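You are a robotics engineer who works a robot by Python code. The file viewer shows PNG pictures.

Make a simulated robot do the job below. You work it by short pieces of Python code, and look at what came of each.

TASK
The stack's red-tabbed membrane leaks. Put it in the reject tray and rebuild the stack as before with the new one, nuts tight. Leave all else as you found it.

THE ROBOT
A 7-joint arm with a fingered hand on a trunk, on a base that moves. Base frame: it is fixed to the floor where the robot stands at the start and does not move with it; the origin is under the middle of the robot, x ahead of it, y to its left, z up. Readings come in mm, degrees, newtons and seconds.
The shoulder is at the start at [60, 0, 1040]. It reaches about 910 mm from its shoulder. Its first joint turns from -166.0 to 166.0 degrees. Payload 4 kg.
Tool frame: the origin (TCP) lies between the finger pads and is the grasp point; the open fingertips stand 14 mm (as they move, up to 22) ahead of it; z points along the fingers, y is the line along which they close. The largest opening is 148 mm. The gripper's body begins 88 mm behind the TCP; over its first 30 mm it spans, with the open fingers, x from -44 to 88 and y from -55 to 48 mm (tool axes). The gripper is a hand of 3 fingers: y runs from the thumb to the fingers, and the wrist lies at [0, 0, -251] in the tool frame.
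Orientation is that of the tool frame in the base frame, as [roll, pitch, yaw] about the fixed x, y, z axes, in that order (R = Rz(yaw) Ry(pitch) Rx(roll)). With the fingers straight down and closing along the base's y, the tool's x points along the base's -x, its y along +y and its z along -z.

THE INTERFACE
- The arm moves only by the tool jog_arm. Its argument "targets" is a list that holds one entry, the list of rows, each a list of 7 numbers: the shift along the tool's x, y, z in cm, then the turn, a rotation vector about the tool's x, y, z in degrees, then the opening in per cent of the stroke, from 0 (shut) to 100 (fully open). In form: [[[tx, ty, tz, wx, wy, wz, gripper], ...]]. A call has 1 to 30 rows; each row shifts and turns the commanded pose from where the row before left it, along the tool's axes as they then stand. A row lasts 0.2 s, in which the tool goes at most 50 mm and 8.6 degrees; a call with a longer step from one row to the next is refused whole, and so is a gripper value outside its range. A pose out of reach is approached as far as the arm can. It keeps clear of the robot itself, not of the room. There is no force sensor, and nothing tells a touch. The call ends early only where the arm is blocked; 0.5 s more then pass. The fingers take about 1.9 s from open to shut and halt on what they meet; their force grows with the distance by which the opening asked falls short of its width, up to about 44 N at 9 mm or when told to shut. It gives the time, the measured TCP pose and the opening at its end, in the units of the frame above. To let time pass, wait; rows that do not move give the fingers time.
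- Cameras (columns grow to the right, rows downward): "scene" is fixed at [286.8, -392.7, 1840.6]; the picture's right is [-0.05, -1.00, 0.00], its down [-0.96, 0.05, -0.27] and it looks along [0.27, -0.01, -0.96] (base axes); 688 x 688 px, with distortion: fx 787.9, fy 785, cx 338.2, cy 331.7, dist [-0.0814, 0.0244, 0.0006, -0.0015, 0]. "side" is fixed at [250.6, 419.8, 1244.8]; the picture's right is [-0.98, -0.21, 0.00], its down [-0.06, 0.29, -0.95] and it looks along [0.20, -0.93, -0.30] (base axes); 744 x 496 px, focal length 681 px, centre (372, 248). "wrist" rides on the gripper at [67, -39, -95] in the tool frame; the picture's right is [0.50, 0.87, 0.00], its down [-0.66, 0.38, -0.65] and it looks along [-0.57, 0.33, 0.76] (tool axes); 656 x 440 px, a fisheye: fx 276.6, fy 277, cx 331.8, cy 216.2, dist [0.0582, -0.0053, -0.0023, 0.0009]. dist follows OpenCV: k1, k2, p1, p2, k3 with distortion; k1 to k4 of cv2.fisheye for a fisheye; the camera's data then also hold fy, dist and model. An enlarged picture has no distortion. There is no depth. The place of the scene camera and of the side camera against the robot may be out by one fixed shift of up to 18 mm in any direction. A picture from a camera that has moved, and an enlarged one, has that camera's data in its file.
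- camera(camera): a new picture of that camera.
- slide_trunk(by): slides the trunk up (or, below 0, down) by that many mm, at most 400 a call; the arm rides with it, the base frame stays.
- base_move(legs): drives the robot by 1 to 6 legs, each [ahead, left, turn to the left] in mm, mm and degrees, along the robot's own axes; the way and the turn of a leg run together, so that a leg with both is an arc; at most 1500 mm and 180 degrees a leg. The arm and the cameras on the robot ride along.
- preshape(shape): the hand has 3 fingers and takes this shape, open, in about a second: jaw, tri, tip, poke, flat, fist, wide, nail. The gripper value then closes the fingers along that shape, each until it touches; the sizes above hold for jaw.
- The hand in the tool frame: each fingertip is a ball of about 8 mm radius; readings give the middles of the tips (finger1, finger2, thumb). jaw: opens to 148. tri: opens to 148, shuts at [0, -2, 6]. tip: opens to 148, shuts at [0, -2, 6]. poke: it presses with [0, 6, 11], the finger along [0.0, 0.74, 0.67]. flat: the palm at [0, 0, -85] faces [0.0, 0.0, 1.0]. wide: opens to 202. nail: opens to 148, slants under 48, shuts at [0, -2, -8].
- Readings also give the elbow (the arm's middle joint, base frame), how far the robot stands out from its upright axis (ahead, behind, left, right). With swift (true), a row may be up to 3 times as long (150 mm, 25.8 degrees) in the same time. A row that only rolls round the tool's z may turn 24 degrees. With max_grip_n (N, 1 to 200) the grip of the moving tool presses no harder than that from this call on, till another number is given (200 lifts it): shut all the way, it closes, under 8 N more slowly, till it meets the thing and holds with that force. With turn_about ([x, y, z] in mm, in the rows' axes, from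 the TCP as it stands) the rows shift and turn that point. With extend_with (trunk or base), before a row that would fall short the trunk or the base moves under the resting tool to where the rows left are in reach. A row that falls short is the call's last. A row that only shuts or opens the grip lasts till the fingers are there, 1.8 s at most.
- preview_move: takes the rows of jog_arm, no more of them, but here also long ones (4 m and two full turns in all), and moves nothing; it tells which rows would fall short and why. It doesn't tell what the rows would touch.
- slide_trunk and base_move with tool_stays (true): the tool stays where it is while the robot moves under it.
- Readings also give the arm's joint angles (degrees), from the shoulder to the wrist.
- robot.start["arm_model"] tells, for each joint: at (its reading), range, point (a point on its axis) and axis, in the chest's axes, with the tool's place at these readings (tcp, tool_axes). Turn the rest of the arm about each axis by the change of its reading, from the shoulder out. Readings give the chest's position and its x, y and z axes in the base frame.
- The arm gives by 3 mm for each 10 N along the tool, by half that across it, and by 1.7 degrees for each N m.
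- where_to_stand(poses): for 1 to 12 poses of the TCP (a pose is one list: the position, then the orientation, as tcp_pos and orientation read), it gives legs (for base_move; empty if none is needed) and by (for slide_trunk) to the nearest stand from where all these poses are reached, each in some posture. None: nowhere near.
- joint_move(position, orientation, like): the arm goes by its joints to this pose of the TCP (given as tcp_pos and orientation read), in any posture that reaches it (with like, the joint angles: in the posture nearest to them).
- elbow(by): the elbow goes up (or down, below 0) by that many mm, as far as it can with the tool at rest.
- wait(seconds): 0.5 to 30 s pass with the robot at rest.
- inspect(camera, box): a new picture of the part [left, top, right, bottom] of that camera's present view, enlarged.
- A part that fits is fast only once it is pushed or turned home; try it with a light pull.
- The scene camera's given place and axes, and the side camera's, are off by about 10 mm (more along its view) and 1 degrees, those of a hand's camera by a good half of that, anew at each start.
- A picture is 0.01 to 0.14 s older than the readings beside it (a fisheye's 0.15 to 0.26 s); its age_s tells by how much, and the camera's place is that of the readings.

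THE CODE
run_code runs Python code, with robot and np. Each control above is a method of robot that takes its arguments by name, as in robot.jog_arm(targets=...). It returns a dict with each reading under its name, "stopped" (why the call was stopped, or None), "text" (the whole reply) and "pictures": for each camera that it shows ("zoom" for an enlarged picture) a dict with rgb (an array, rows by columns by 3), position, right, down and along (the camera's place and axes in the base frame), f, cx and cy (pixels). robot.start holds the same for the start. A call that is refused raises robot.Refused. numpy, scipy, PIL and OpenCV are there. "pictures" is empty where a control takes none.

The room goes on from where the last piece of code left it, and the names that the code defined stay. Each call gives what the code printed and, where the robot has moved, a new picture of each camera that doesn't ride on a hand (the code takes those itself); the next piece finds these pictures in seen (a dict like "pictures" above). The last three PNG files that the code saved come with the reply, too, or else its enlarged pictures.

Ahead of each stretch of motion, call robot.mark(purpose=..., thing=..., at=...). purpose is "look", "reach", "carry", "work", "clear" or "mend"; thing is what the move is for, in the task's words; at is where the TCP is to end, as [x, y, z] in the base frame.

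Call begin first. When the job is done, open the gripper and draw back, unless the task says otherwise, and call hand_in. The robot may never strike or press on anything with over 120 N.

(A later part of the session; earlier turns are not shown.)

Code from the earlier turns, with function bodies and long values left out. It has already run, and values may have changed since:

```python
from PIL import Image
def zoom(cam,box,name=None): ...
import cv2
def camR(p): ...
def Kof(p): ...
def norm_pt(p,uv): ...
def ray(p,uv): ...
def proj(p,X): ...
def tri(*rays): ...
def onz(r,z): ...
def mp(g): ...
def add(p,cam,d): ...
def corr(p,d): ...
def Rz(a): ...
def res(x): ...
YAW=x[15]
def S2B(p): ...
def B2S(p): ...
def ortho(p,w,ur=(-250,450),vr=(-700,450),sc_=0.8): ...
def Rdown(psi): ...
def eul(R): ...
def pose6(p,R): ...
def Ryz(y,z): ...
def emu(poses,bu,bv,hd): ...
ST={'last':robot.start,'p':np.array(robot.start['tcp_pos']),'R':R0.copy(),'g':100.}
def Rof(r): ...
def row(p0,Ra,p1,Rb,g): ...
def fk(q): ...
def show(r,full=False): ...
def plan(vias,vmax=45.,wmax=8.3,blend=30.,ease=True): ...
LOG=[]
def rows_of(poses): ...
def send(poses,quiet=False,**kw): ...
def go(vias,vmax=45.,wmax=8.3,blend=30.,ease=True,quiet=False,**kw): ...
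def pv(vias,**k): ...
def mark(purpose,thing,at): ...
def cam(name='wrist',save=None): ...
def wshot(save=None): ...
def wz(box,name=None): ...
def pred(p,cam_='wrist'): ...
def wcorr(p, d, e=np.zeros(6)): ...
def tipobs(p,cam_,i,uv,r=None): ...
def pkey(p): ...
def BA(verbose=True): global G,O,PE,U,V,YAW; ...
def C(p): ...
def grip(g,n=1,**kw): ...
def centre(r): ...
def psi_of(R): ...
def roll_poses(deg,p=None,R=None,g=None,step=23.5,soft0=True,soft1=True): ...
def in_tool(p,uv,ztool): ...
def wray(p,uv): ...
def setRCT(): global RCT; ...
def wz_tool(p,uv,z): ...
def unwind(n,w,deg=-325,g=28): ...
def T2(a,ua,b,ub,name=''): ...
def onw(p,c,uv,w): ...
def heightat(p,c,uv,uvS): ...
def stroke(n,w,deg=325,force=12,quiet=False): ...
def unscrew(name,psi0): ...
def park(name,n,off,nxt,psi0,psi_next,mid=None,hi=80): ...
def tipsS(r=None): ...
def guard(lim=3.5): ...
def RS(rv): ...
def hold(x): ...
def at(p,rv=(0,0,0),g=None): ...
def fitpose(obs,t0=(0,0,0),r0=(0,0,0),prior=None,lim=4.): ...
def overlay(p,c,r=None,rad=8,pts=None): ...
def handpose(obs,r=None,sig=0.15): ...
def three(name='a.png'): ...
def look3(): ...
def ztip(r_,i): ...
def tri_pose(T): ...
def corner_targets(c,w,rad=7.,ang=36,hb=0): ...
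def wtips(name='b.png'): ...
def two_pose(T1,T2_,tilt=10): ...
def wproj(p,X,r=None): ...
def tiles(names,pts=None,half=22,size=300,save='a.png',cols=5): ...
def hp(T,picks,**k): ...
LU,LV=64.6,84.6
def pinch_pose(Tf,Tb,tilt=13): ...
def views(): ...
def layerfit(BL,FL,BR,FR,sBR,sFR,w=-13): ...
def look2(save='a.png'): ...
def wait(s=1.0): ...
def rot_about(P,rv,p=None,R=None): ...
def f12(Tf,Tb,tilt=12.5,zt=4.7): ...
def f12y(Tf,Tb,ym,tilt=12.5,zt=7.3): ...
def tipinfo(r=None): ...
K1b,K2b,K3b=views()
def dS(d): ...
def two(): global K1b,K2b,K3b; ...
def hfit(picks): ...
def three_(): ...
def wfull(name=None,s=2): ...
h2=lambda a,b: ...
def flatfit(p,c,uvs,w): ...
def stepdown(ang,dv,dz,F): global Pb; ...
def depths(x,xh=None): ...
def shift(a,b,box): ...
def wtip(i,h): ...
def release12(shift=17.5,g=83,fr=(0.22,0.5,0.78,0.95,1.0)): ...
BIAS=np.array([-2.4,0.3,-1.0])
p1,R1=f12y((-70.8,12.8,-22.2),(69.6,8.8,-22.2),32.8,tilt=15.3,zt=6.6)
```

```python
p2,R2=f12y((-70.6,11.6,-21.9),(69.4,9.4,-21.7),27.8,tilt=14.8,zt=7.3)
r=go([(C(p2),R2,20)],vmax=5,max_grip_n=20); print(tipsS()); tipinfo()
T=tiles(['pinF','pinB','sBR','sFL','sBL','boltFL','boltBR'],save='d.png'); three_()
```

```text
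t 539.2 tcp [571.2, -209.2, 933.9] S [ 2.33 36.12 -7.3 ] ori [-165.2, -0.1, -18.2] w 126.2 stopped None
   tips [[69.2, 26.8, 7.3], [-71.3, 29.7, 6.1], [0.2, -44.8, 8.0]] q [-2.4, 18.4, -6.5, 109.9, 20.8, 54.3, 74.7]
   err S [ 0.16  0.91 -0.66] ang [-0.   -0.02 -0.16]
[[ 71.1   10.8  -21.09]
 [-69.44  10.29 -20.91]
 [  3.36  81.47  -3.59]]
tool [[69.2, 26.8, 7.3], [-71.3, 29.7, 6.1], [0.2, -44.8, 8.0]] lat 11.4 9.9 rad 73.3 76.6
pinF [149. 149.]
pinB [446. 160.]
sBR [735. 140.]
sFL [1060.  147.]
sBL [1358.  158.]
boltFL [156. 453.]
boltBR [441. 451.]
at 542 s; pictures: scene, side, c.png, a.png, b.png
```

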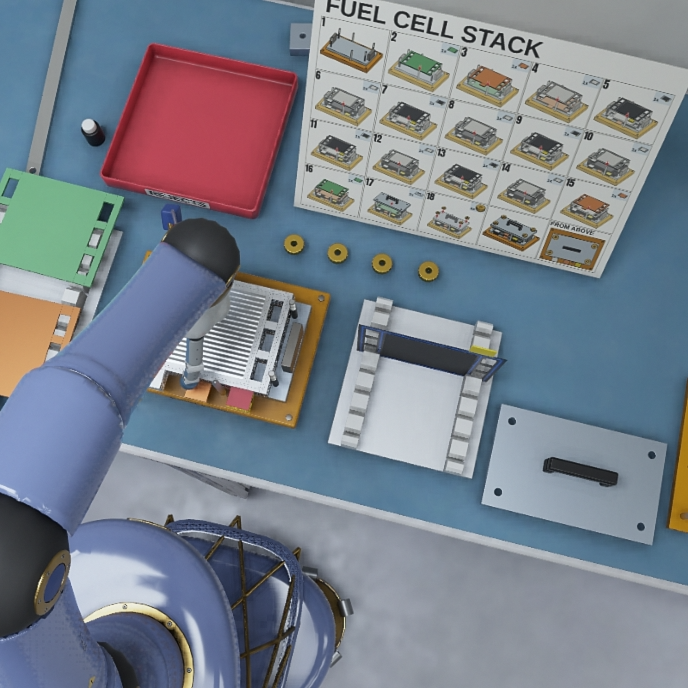

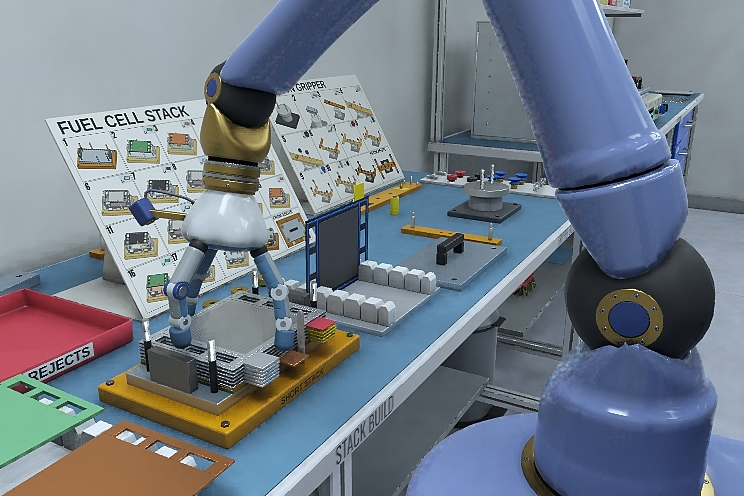

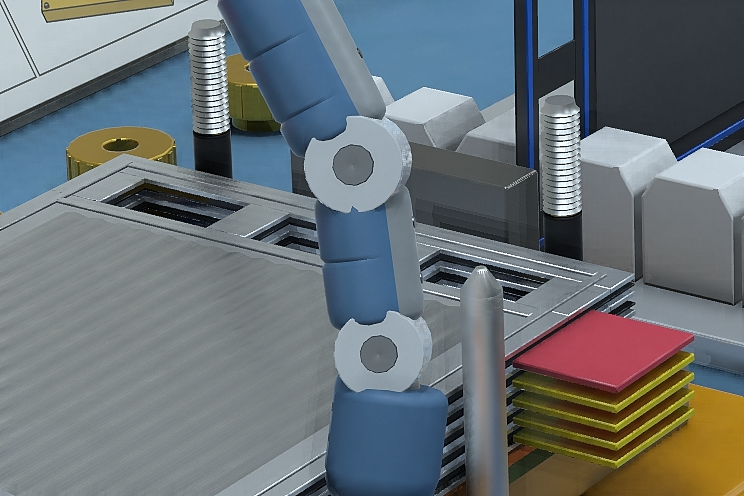

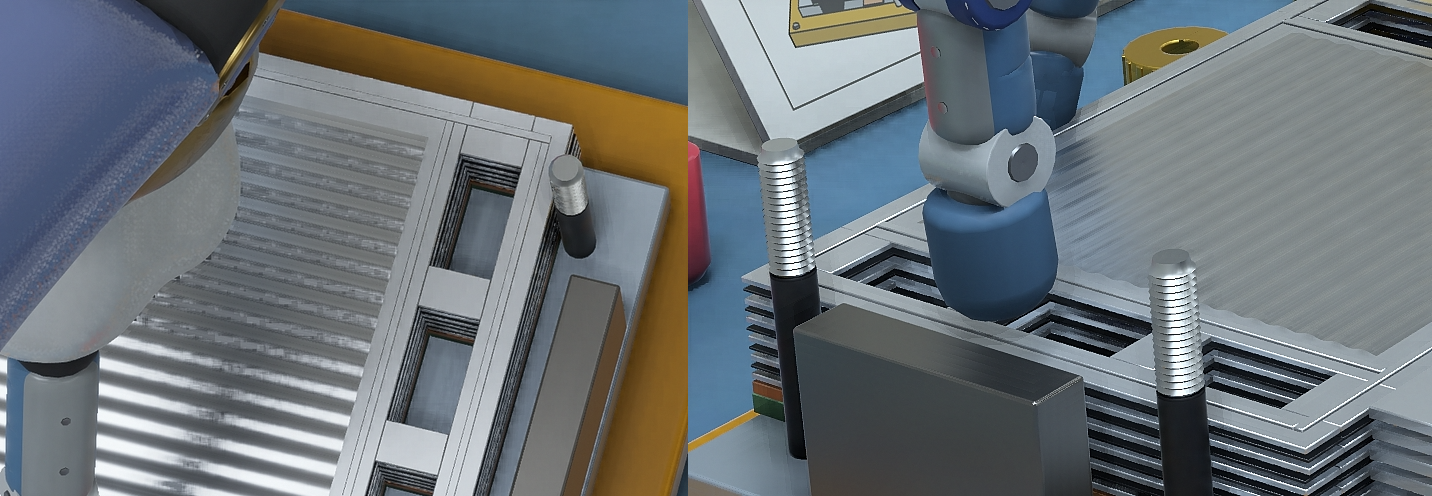

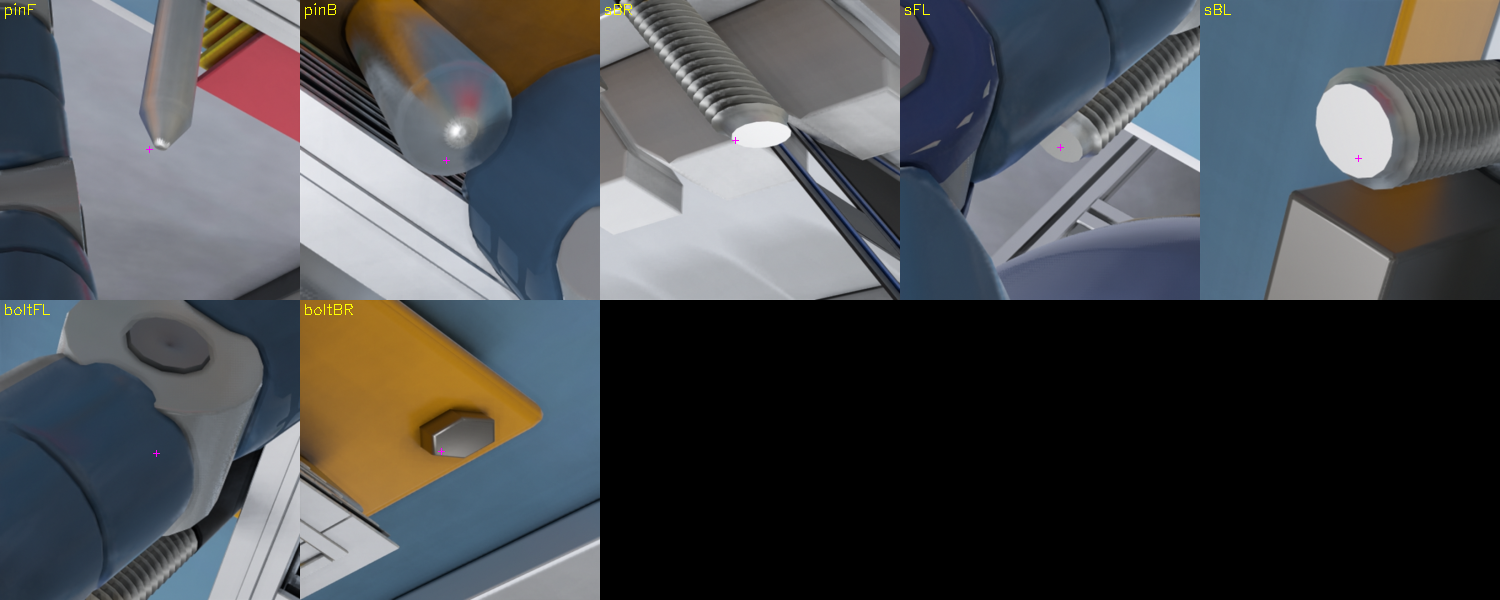

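```python
xh=hfit(dict(pinF=(162,144), pinB=(456,132), sBR=(761,134), sFL=(1062,143), sBL=(1354,131), boltBR=(464,438)))
```

```text
hand S [ 0.36 35.89 -7.67] rot [ 0.07  0.1  -0.42] minus cmd [-1.81  0.68 -1.03] res px [-3.28  1.6   3.17 -1.98 -1.33 -0.42 -0.68 -2.11 -0.23  2.68 -0.61  0.21]
[[ 68.91  10.08 -21.6 ]
 [-71.62  10.6  -21.18]
 [  1.73  81.22  -3.91]]
at 542 s; pictures: none, as the robot has not moved
```

```python
mark('carry','top bipolar plate',C(p2+[0,0,50]))
r=go([(ST['p']+dS((0,0,6)),None,20)],vmax=4); print(tipsS()); tipinfo()
three_()
```

```text
t 543.4 tcp [570.5, -210.3, 938.9] S [ 1.98 34.87 -2.3 ] ori [-165.2, 0.0, -18.2] w 125.1 stopped None
   tips [[68.3, 26.9, 7.3], [-69.9, 28.9, 6.9], [0.2, -44.8, 8.0]] q [-2.3, 17.9, -6.5, 109.7, 20.7, 54.9, 74.7]
   err S [-0.19 -0.34 -1.66] ang [ 0.    0.08 -0.16]
[[ 69.83   9.47 -16.23]
 [-68.39   9.98 -16.36]
 [  3.02  80.21   1.41]]
tool [[68.3, 26.9, 7.3], [-69.9, 28.9, 6.9], [0.2, -44.8, 8.0]] lat 10.9 9.9 rad 72.6 75.0
at 545 s; pictures: scene, side, c.png, a.png, b.png
```

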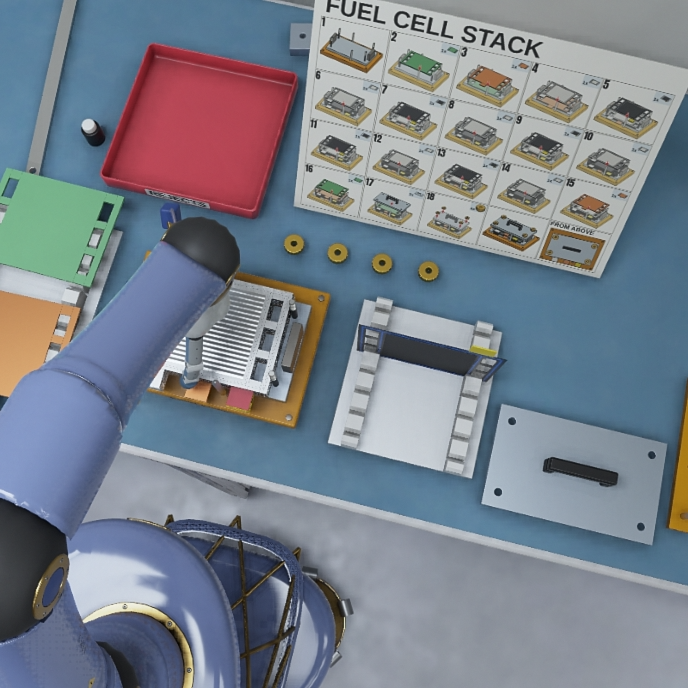

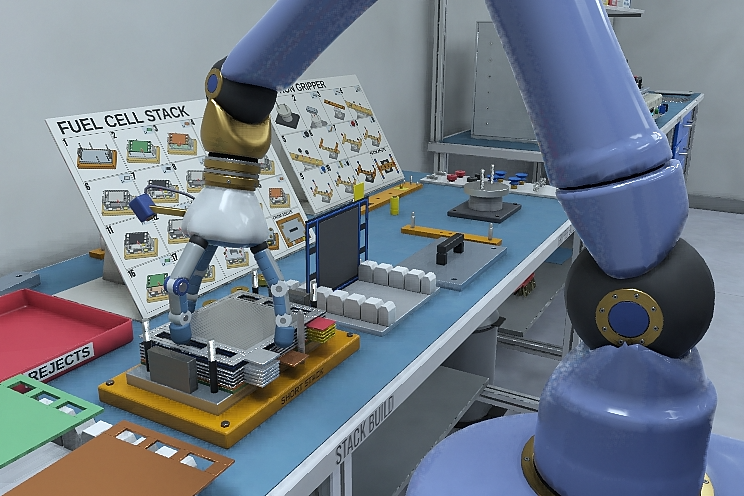

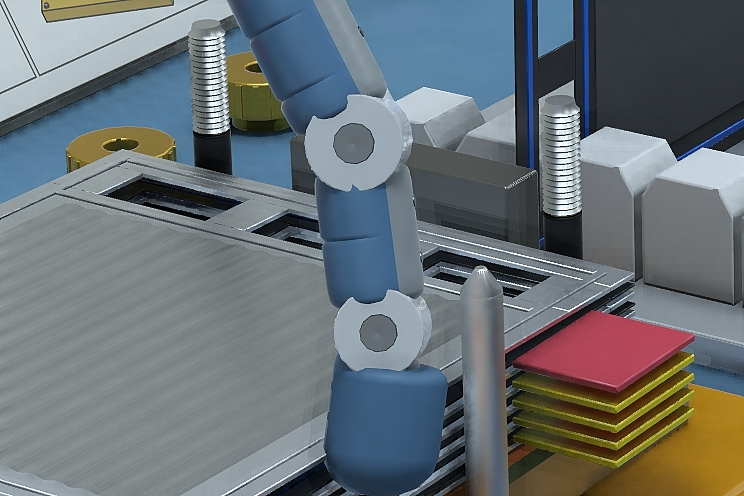

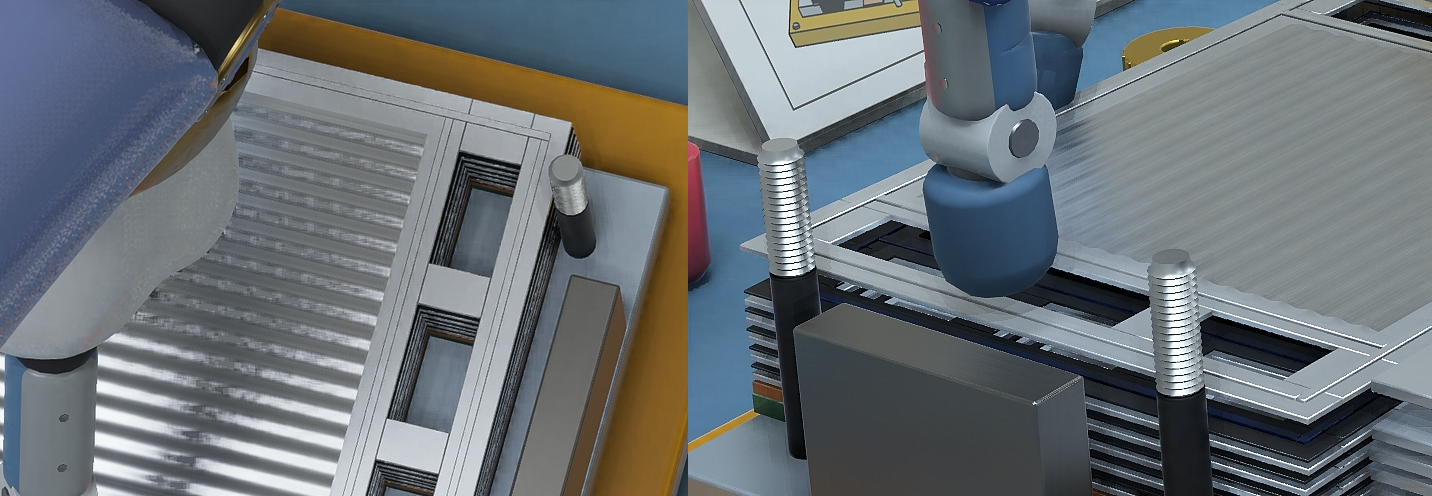

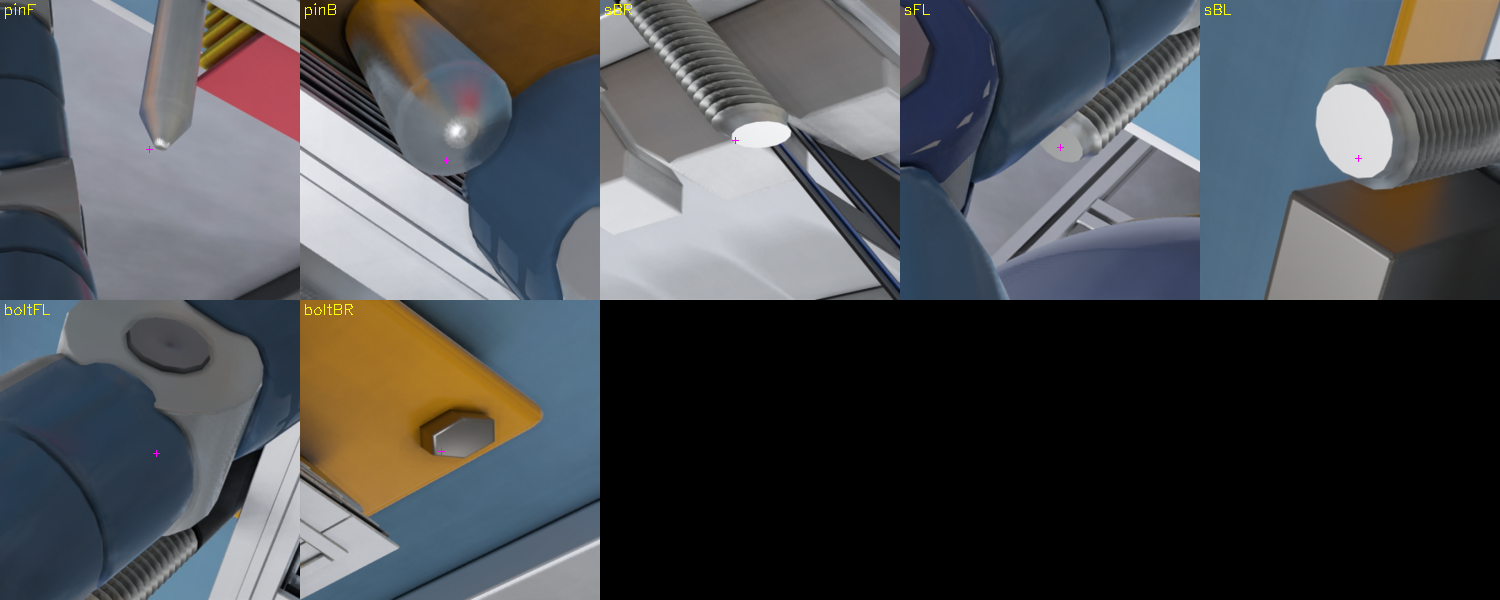

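```python
x=layerfit((53,245),(630,423),(125,150),(633,271),(573,121),None,w=-15)
depths(x)
```

```text
pose [ -1.21  -0.63 -16.48   1.72  -0.99   1.2 ] rms px 2.0163574030088403
tips in plate frame [[71.2, 8.6, -1.3], [-66.9, 12.0, 0.9], [6.2, 81.2, 15.4]]
corners w [-12.8, -17.9, -20.1, -15.1]
at 545 s; pictures: none, as the robot has not moved
```

```python
a=zoom('side',[262,312,304,362]); b=zoom('side',[205,335,275,382]); 
c=wz(wtip(0,45)); d=wz(wtip(1,45))
Image.fromarray(a['rgb']).save('a.png'); Image.fromarray(b['rgb']).save('b.png'); Image.fromarray(np.hstack([c['rgb'],d['rgb']])).save('c.png')
print(a['rgb'].shape,b['rgb'].shape,c['rgb'].shape)
```

```text
(496, 744, 3) (496, 744, 3) (656, 656, 3)
at 547 s; pictures: a.png, b.png, c.png
```

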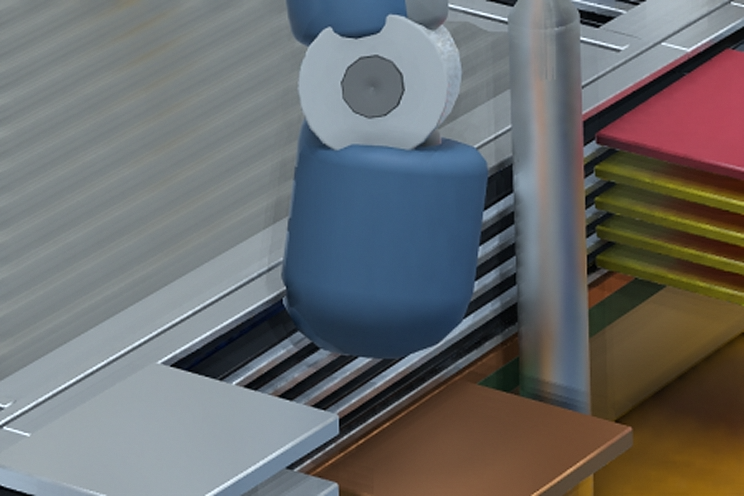

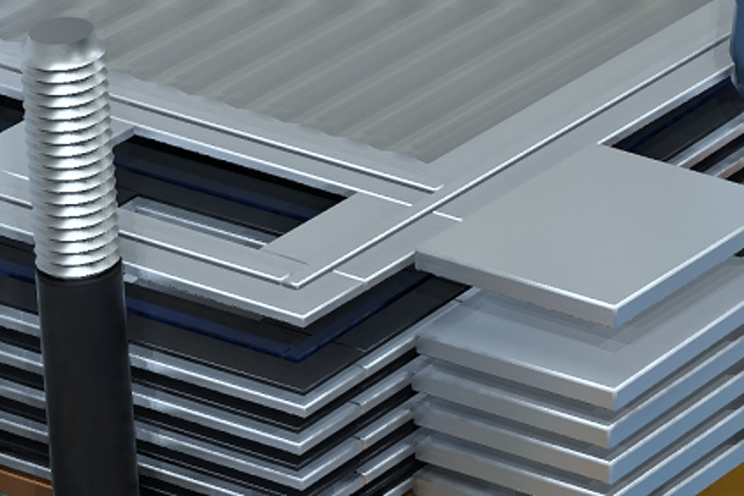

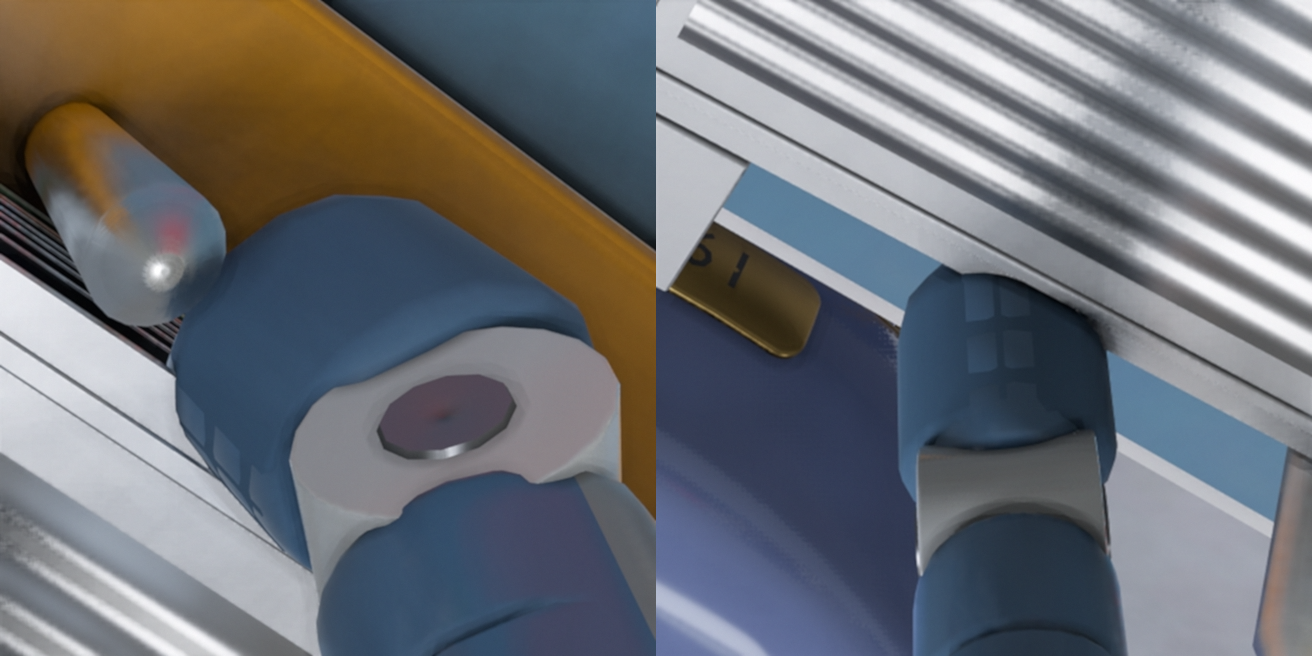

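```python
def mag(p,pts,h=25,s=6,name='a.png'):
    ims=[]
    for q,(x,y) in zip(p,pts):
        im=np.pad(q['rgb'],((h,h),(h,h),(0,0)))[int(y):int(y)+2*h+1,int(x):int(x)+2*h+1]
        im=cv2.resize(im,None,fx=s,fy=s,interpolation=cv2.INTER_CUBIC); c=h*s+s//2
        cv2.drawMarker(im,(c,c),(255,0,255),0,13,1); ims.append(im)
    Image.fromarray(np.hstack(ims)).save(name)
mag([K2b,K2b,K3b,K3b,K1b],[(53,245),(622,419),(125,150),(633,271),(573,121)])
x=layerfit((53,245),(622,419),(125,150),(633,271),(573,121),None,w=-15)
depths(x)
```

```text
pose [ -0.84  -0.45 -16.3    1.75  -0.68   0.87] rms px 1.1030227798754653
tips in plate frame [[70.8, 8.8, -1.0], [-67.4, 11.5, 0.4], [5.3, 81.1, 15.2]]
corners w [-12.9, -18.1, -19.7, -14.5]
at 547 s; pictures: a.png
```

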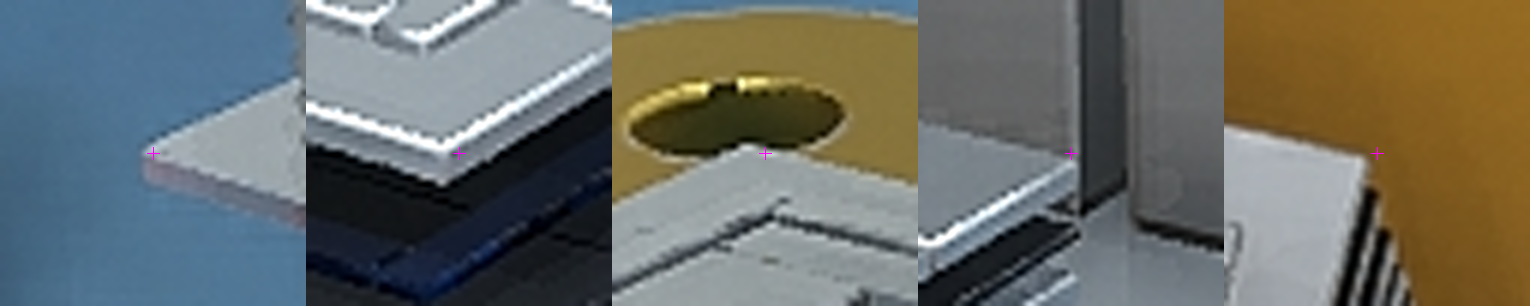

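```python
x=layerfit((51.5,245),(620,418.5),(122.5,148),(634,272),(571,121.5),None,w=-15); depths(x)
pa,Ra=rot_about((0,10,-16),(-1.8,0,-0.3))
r=go([(pa+dS((0.4,0.4,8)),Ra,20)],vmax=4); print(tipsS()); tipinfo()
two(); Image.fromarray(np.hstack([K1b['rgb'][:496],K2b['rgb']])).save('a.png')
```

```text
pose [ -1.04   0.07 -15.98   1.75  -0.75   0.84] rms px 0.3161021837388892
tips in plate frame [[71.0, 8.3, -1.5], [-67.2, 10.9, 0.2], [5.5, 80.6, 14.9]]
corners w [-12.5, -17.7, -19.4, -14.3]
t 550.3 tcp [570.7, -210.5, 945.6] S [ 2.23 34.73  4.4 ] ori [-167.1, -0.2, -18.6] w 125.1 stopped None
   tips [[68.0, 25.9, 6.7], [-71.2, 28.5, 6.3], [0.2, -44.8, 8.0]] q [-3.9, 17.1, -7.0, 108.9, 18.2, 55.7, 78.0]
   err S [-0.47 -1.33 -2.16] ang [-0.1  -0.08 -0.26]
[[ 69.65   9.26  -7.68]
 [-69.57  10.18  -8.36]
 [  3.58  80.17   6.6 ]]
tool [[68.0, 25.9, 6.7], [-71.2, 28.5, 6.3], [0.2, -44.8, 8.0]] lat 11.6 10.9 rad 71.8 75.9
at 550 s; pictures: scene, side, b.png, c.png, a.png
```

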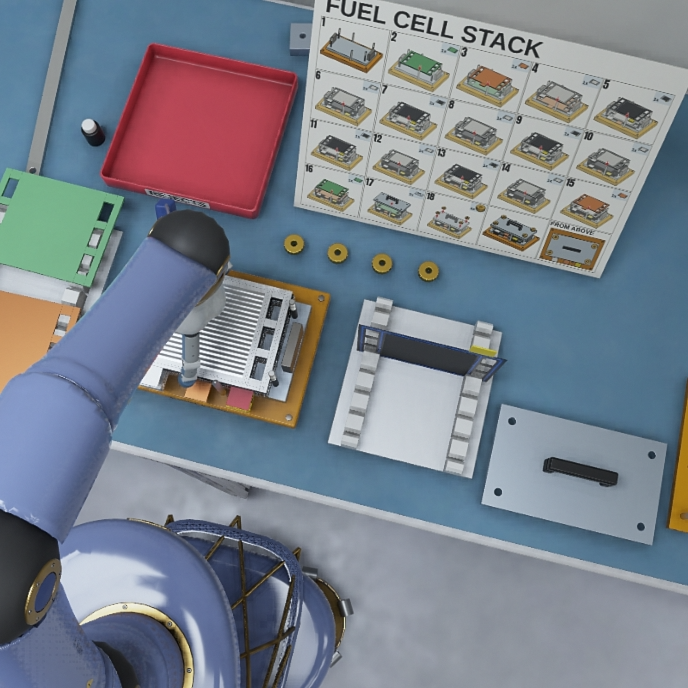

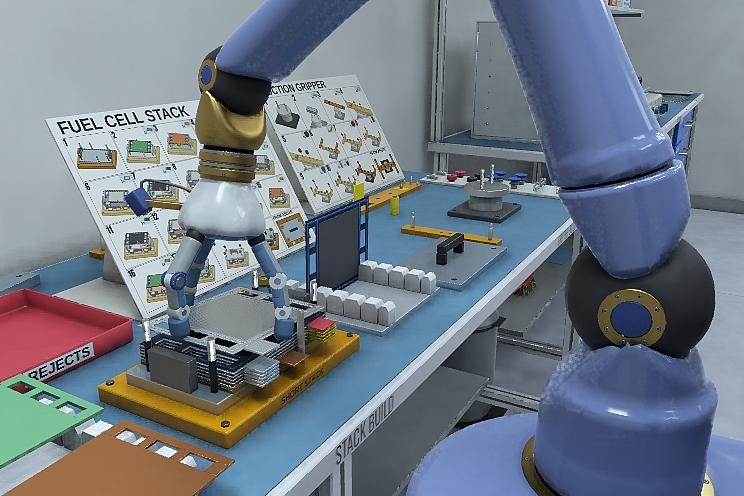

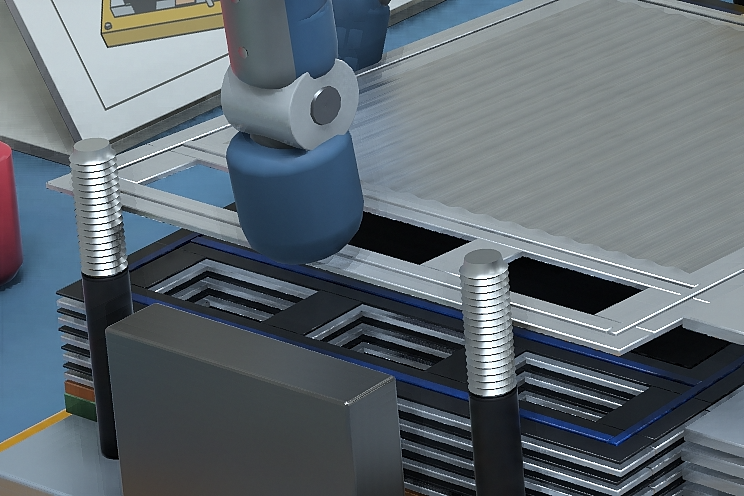

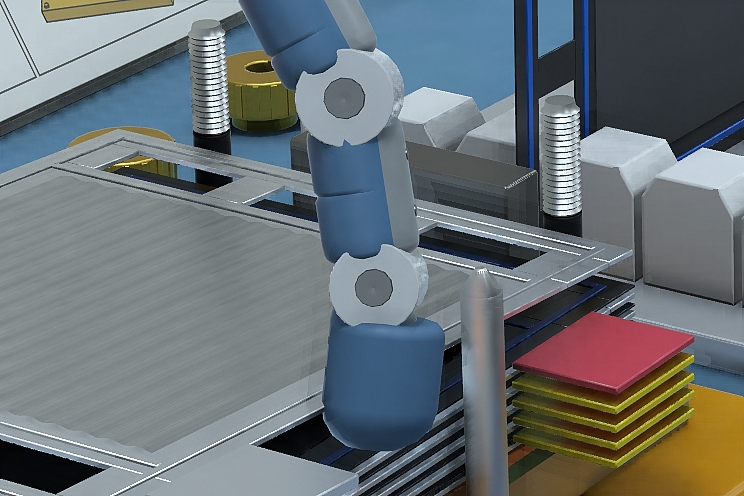

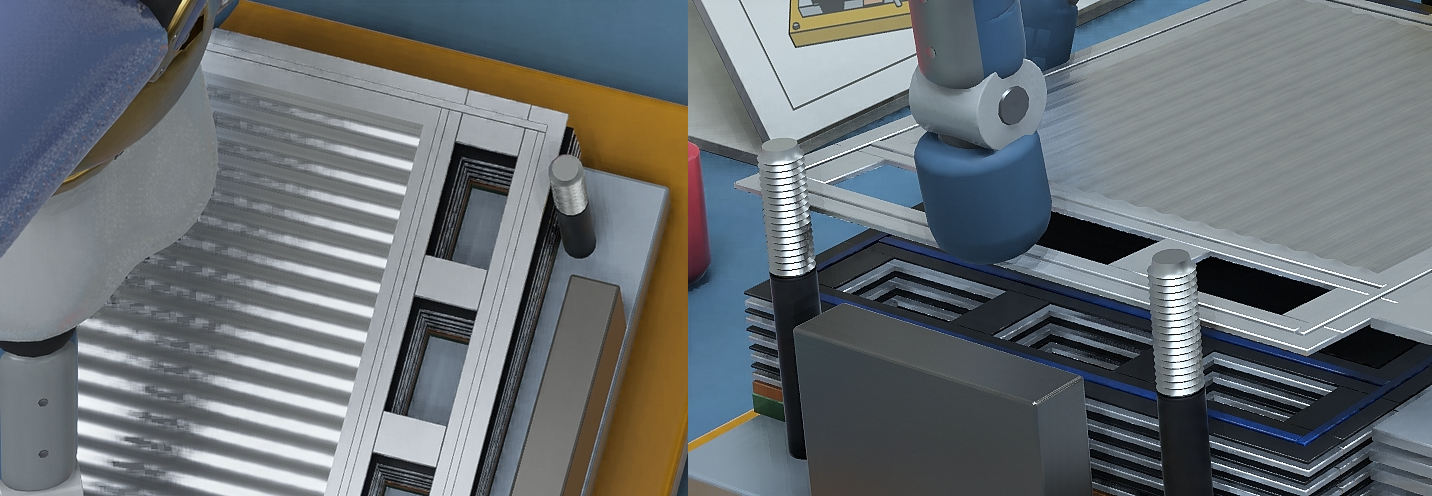

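```python
pk=[(47,182),(619,353),(119,128),(634,251),(567,114)]
mag([K2b,K2b,K3b,K3b,K1b],pk)
x=layerfit(*pk,None,w=-8); depths(x)
```

```text
pose [-1.42  0.29 -7.49  4.31 -0.89  1.04] rms px 0.5668558303439754
tips in plate frame [[71.2, 7.6, -1.9], [-68.0, 11.1, -0.6], [6.6, 80.6, 8.0]]
corners w [-0.1, -12.8, -14.9, -2.2]
at 550 s; pictures: a.png
```

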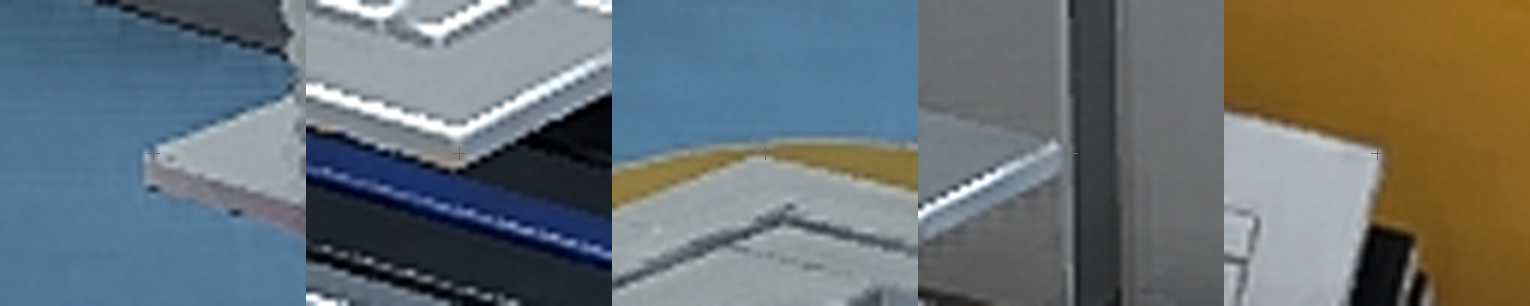

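```python
x=layerfit((45.5,182),(619,349.5),(118.5,128.5),(631.5,249.5),(568,114),None,w=-8); depths(x)
hold(x)
r=go([at((-0.8,0,2),(0.8,-0.4,0.7),20),at((-0.8,0,26),(0,0,0.7),20)],vmax=7,wmax=1.5,blend=5); print(tipsS()); tipinfo()
K1c=zoom('scene',[130,230,330,430],'a.png'); K2c=zoom('side',[120,240,345,390],'b.png')
```

```text
pose [-1.09  0.16 -7.41  4.39 -0.66  1.07] rms px 0.2877419256499302
tips in plate frame [[70.9, 7.7, -1.7], [-68.3, 11.2, -1.0], [6.3, 80.7, 7.8]]
corners w [-0.2, -13.1, -14.7, -1.7]
t 552.2 tcp [570.8, -209.0, 977.8] S [ 1.89 36.2  36.6 ] ori [-171.5, 0.4, -18.9] w 125.2 stopped None
   tips [[67.3, 26.3, 6.8], [-71.2, 28.5, 6.3], [0.2, -44.8, 8.0]] q [-7.5, 14.9, -8.0, 105.0, 12.0, 61.1, 85.7]
   err S [-1.49 -0.65 -0.54] ang [-0.1  -0.01 -0.17]
[[ 68.31   9.14  25.51]
 [-70.19  11.14  26.65]
 [  3.47  81.66  35.31]]
tool [[67.3, 26.3, 6.8], [-71.2, 28.5, 6.3], [0.2, -44.8, 8.0]] lat 10.9 10.9 rad 71.4 75.9
at 552 s; pictures: scene, side, a.png, b.png
```

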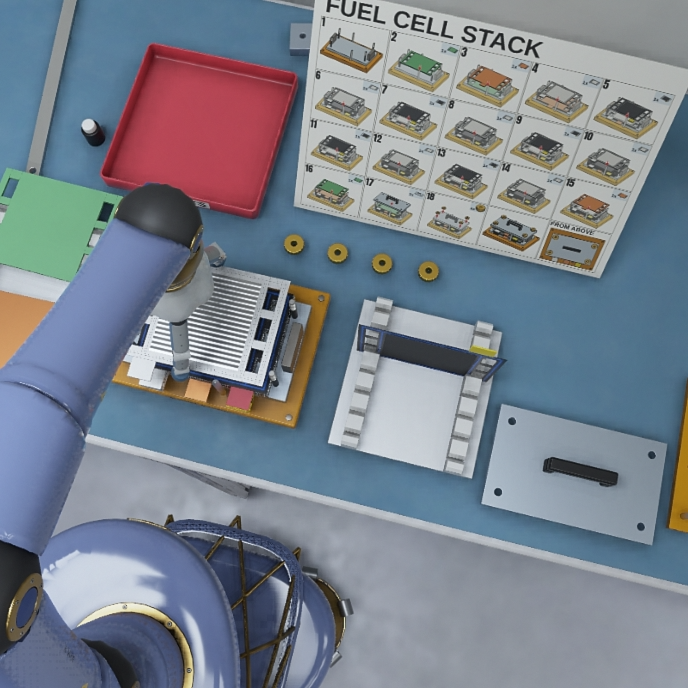

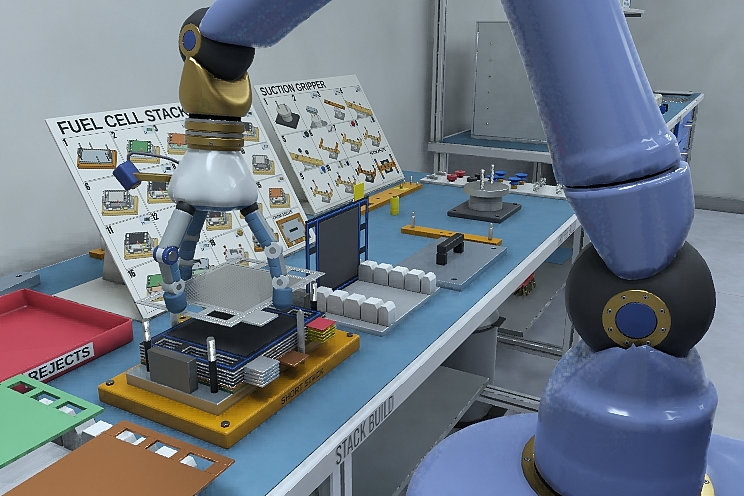

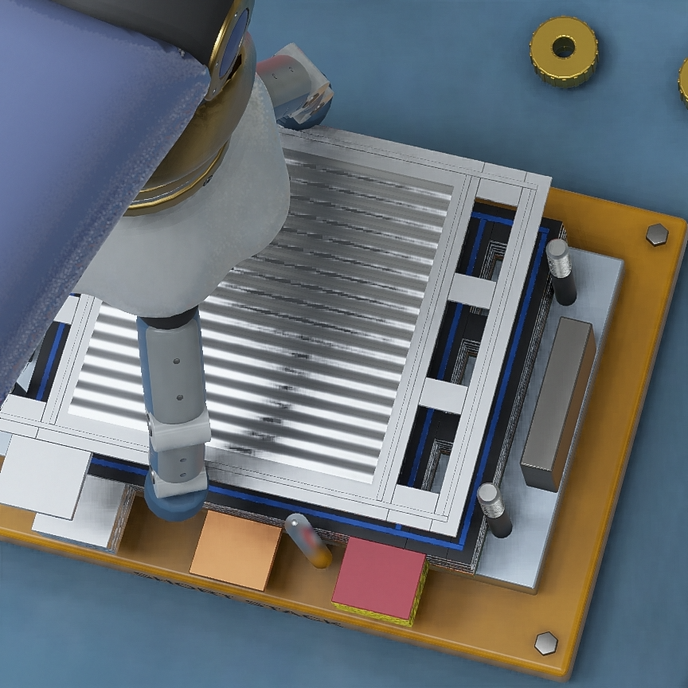

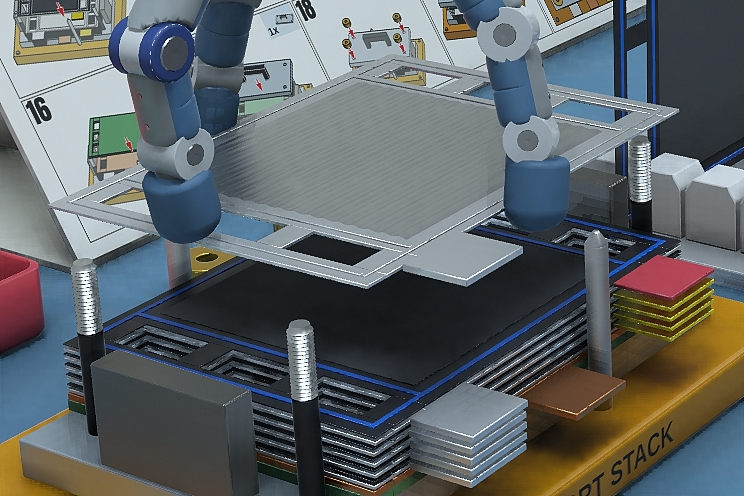

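```python
ob=[(K2c,'side',(LU,LV,0),(50,205)),(K2c,'side',(-LU,LV,0),(365,285)),(K2c,'side',(LU,-LV,0),(394,54)),(K2c,'side',(-LU,-LV,0),(680,110)),(K1c,'scene',(LU,-LV,0),(551,177)),(K1c,'scene',(-LU,-LV,0),(456,536))]
mag([o[0] for o in ob],[o[3] for o in ob],h=20,name='c.png')
x=fitpose(ob,t0=(0,0,26)); depths(x)
RK1=zoom('scene',[315,285,525,495],'a.png'); RK2=zoom('side',[270,175,495,325+15],'b.png')
```

```text
pose [-1.49  0.29 27.51 -0.26  0.35  0.65] rms px 1.1213168067136683
tips in plate frame [[69.9, 8.1, -1.5], [-68.6, 11.6, -1.2], [5.8, 81.3, 8.2]]
corners w [26.7, 27.5, 28.3, 27.5]
at 552 s; pictures: c.png, a.png, b.png
```

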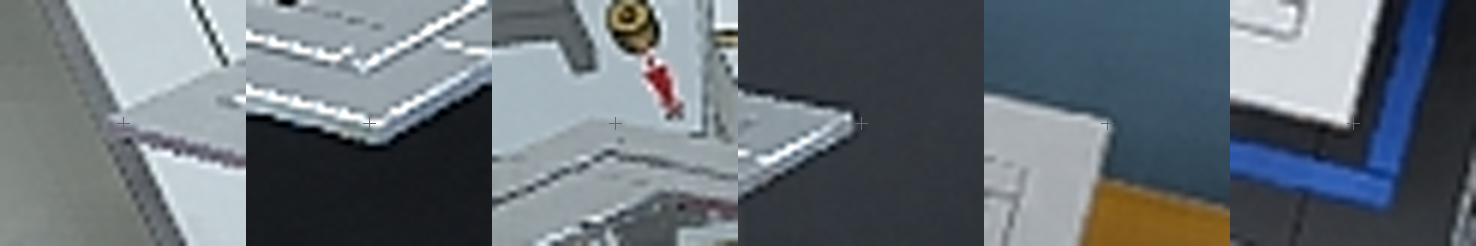

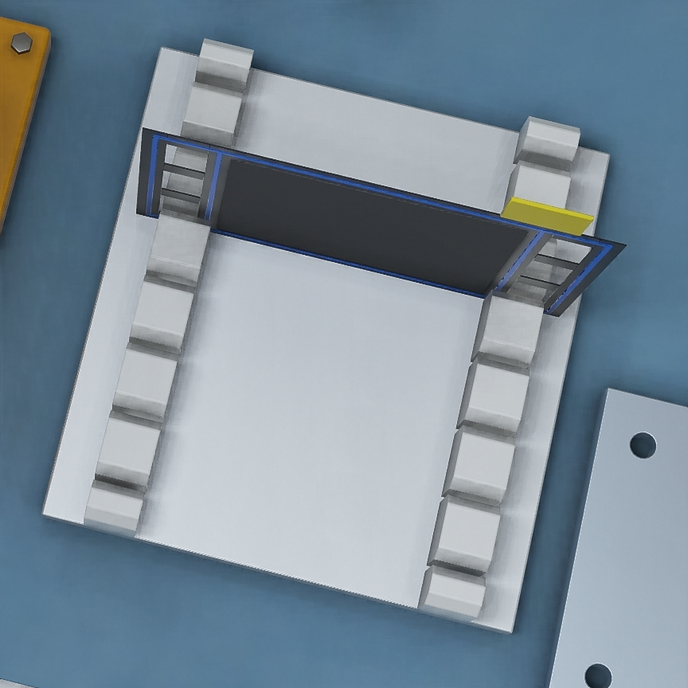

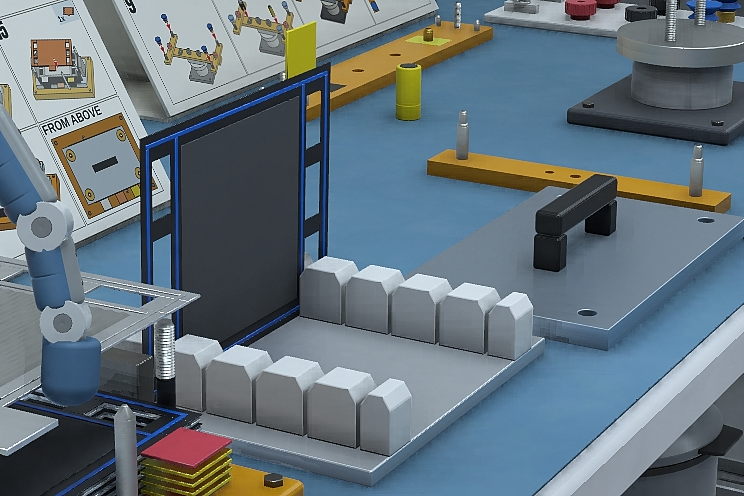

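```python
a=zoom('scene',[332,410,382,460],'a.png'); b=zoom('scene',[432,435,482,485],'b.png')
print(onw(RK1,'scene',(143,128),56.6),onw(RK1,'scene',(627,244),56.6))
print(onw(RK1,'scene',(137,213),-72.6),onw(RK1,'scene',(559,316),-72.6))
Image.fromarray(np.hstack([a['rgb'],b['rgb']])).save('a.png')
```

```text
[  24.69 -174.57   56.6 ] [  25.07 -343.73   56.6 ]
[  27.1  -174.81  -72.6 ] [  27.13 -343.69  -72.6 ]
at 552 s; pictures: b.png, a.png
```

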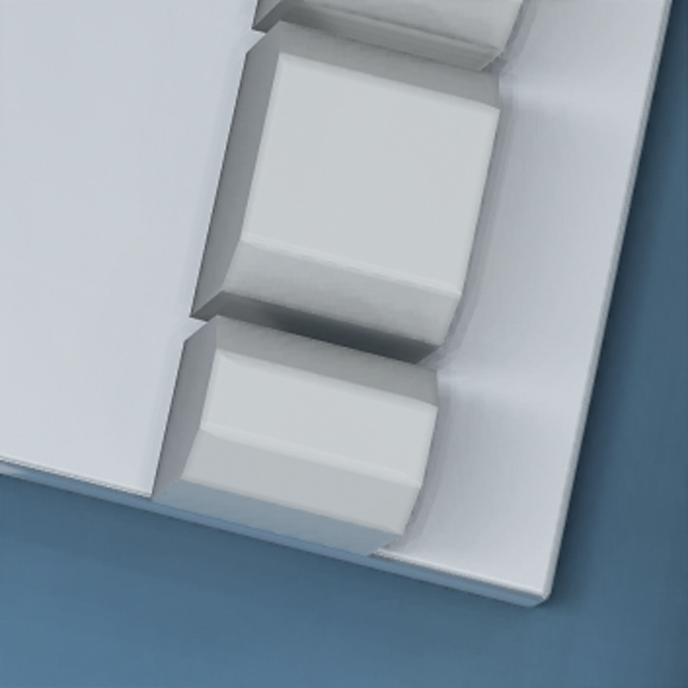

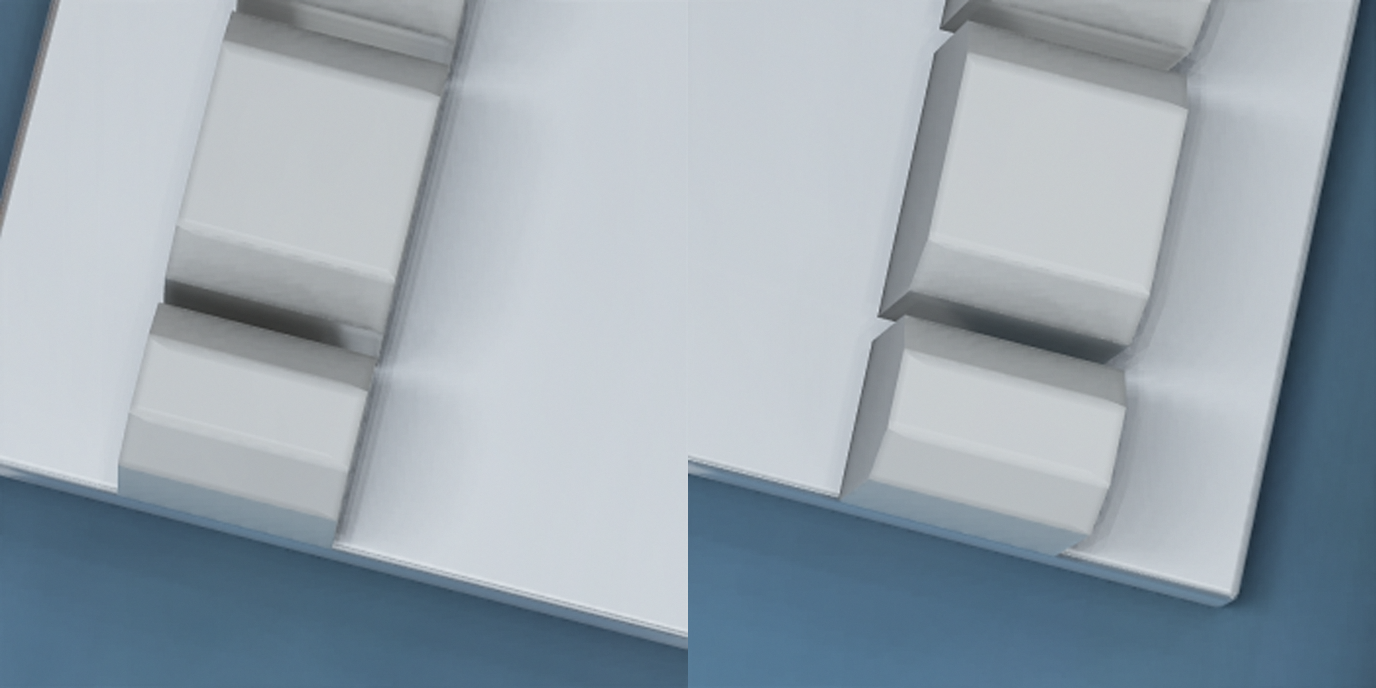

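```python
for p,uv in [(a,(130,412)),(a,(351,463)),(a,(150,335)),(b,(202,429)),(b,(421,484)),(b,(221,351))]: print(onw(p,'scene',uv,-44))
print(pv([at((-40,-60,26),(0,0,0),20),at((-74,-150,26),(0,0,0),20),at((-75,-258,-10),(0,0,0),20),at((-75,-259,-38),(0,0,0),20)]))
```

```text
[ -92.77 -184.37  -44.  ]
[ -92.36 -204.23  -44.  ]
[ -85.78 -184.43  -44.  ]
[ -92.91 -313.87  -44.  ]
[ -92.88 -333.45  -44.  ]
[ -85.86 -314.07  -44.  ]
every row is in reach
fingertips at the last pose, as now bent (base frame): [[479.0, -480.0, 903.0], [348.0, -436.0, 903.0], [440.0, -391.0, 912.0]]
at 552 s; pictures: scene, side
```

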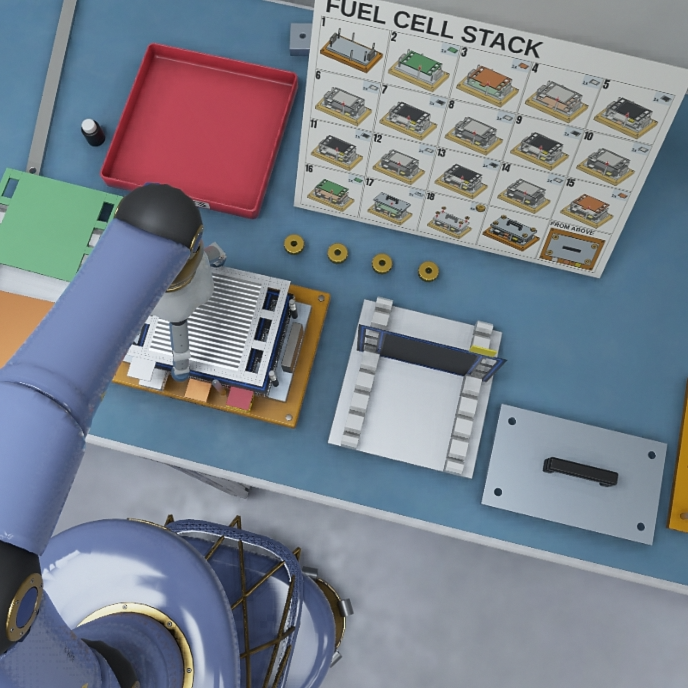

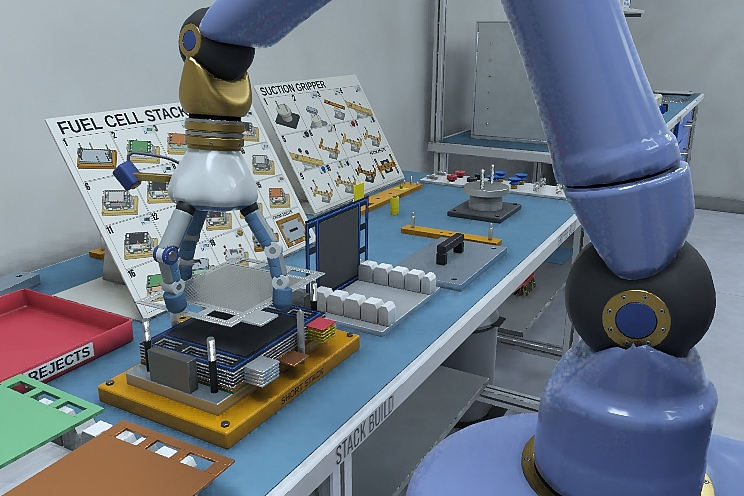

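```python
hold(x)
mark('carry','top bipolar plate',at((-74.5,-259,-42.5))[0])
r=go([at((-68,-75,29),(0,0,0),20),at((-74.5,-205,27),(0,0,0),20),at((-74.5,-259,-12),(0,0,0),20),at((-74.5,-259,-36),(0,0,0),20)],vmax=24,blend=35); print(tipsS()); tipinfo()
K1c=zoom('scene',[310,330,520,540],'a.png'); K2c=zoom('side',[270,215,465,345],'b.png')
```

```text
t 555.7 tcp [425.6, -434.2, 914.3] S [ -70.49 -221.8   -26.9 ] ori [-171.2, 0.4, -19.3] w 125.2 stopped None
   tips [[66.8, 26.2, 8.3], [-71.2, 28.5, 6.3], [0.2, -44.8, 8.0]] q [19.0, 22.5, -21.0, 108.2, 17.6, 57.4, 42.8]
   err S [-1.21  0.75 -0.73] ang [-0.06  0.33  0.07]
[[  -4.75 -248.91  -39.58]
 [-142.73 -246.29  -36.99]
 [ -68.58 -176.34  -27.96]]
tool [[66.8, 26.2, 8.3], [-71.2, 28.5, 6.3], [0.2, -44.8, 8.0]] lat 10.7 10.9 rad 70.9 75.9
at 556 s; pictures: scene, side, a.png, b.png
```

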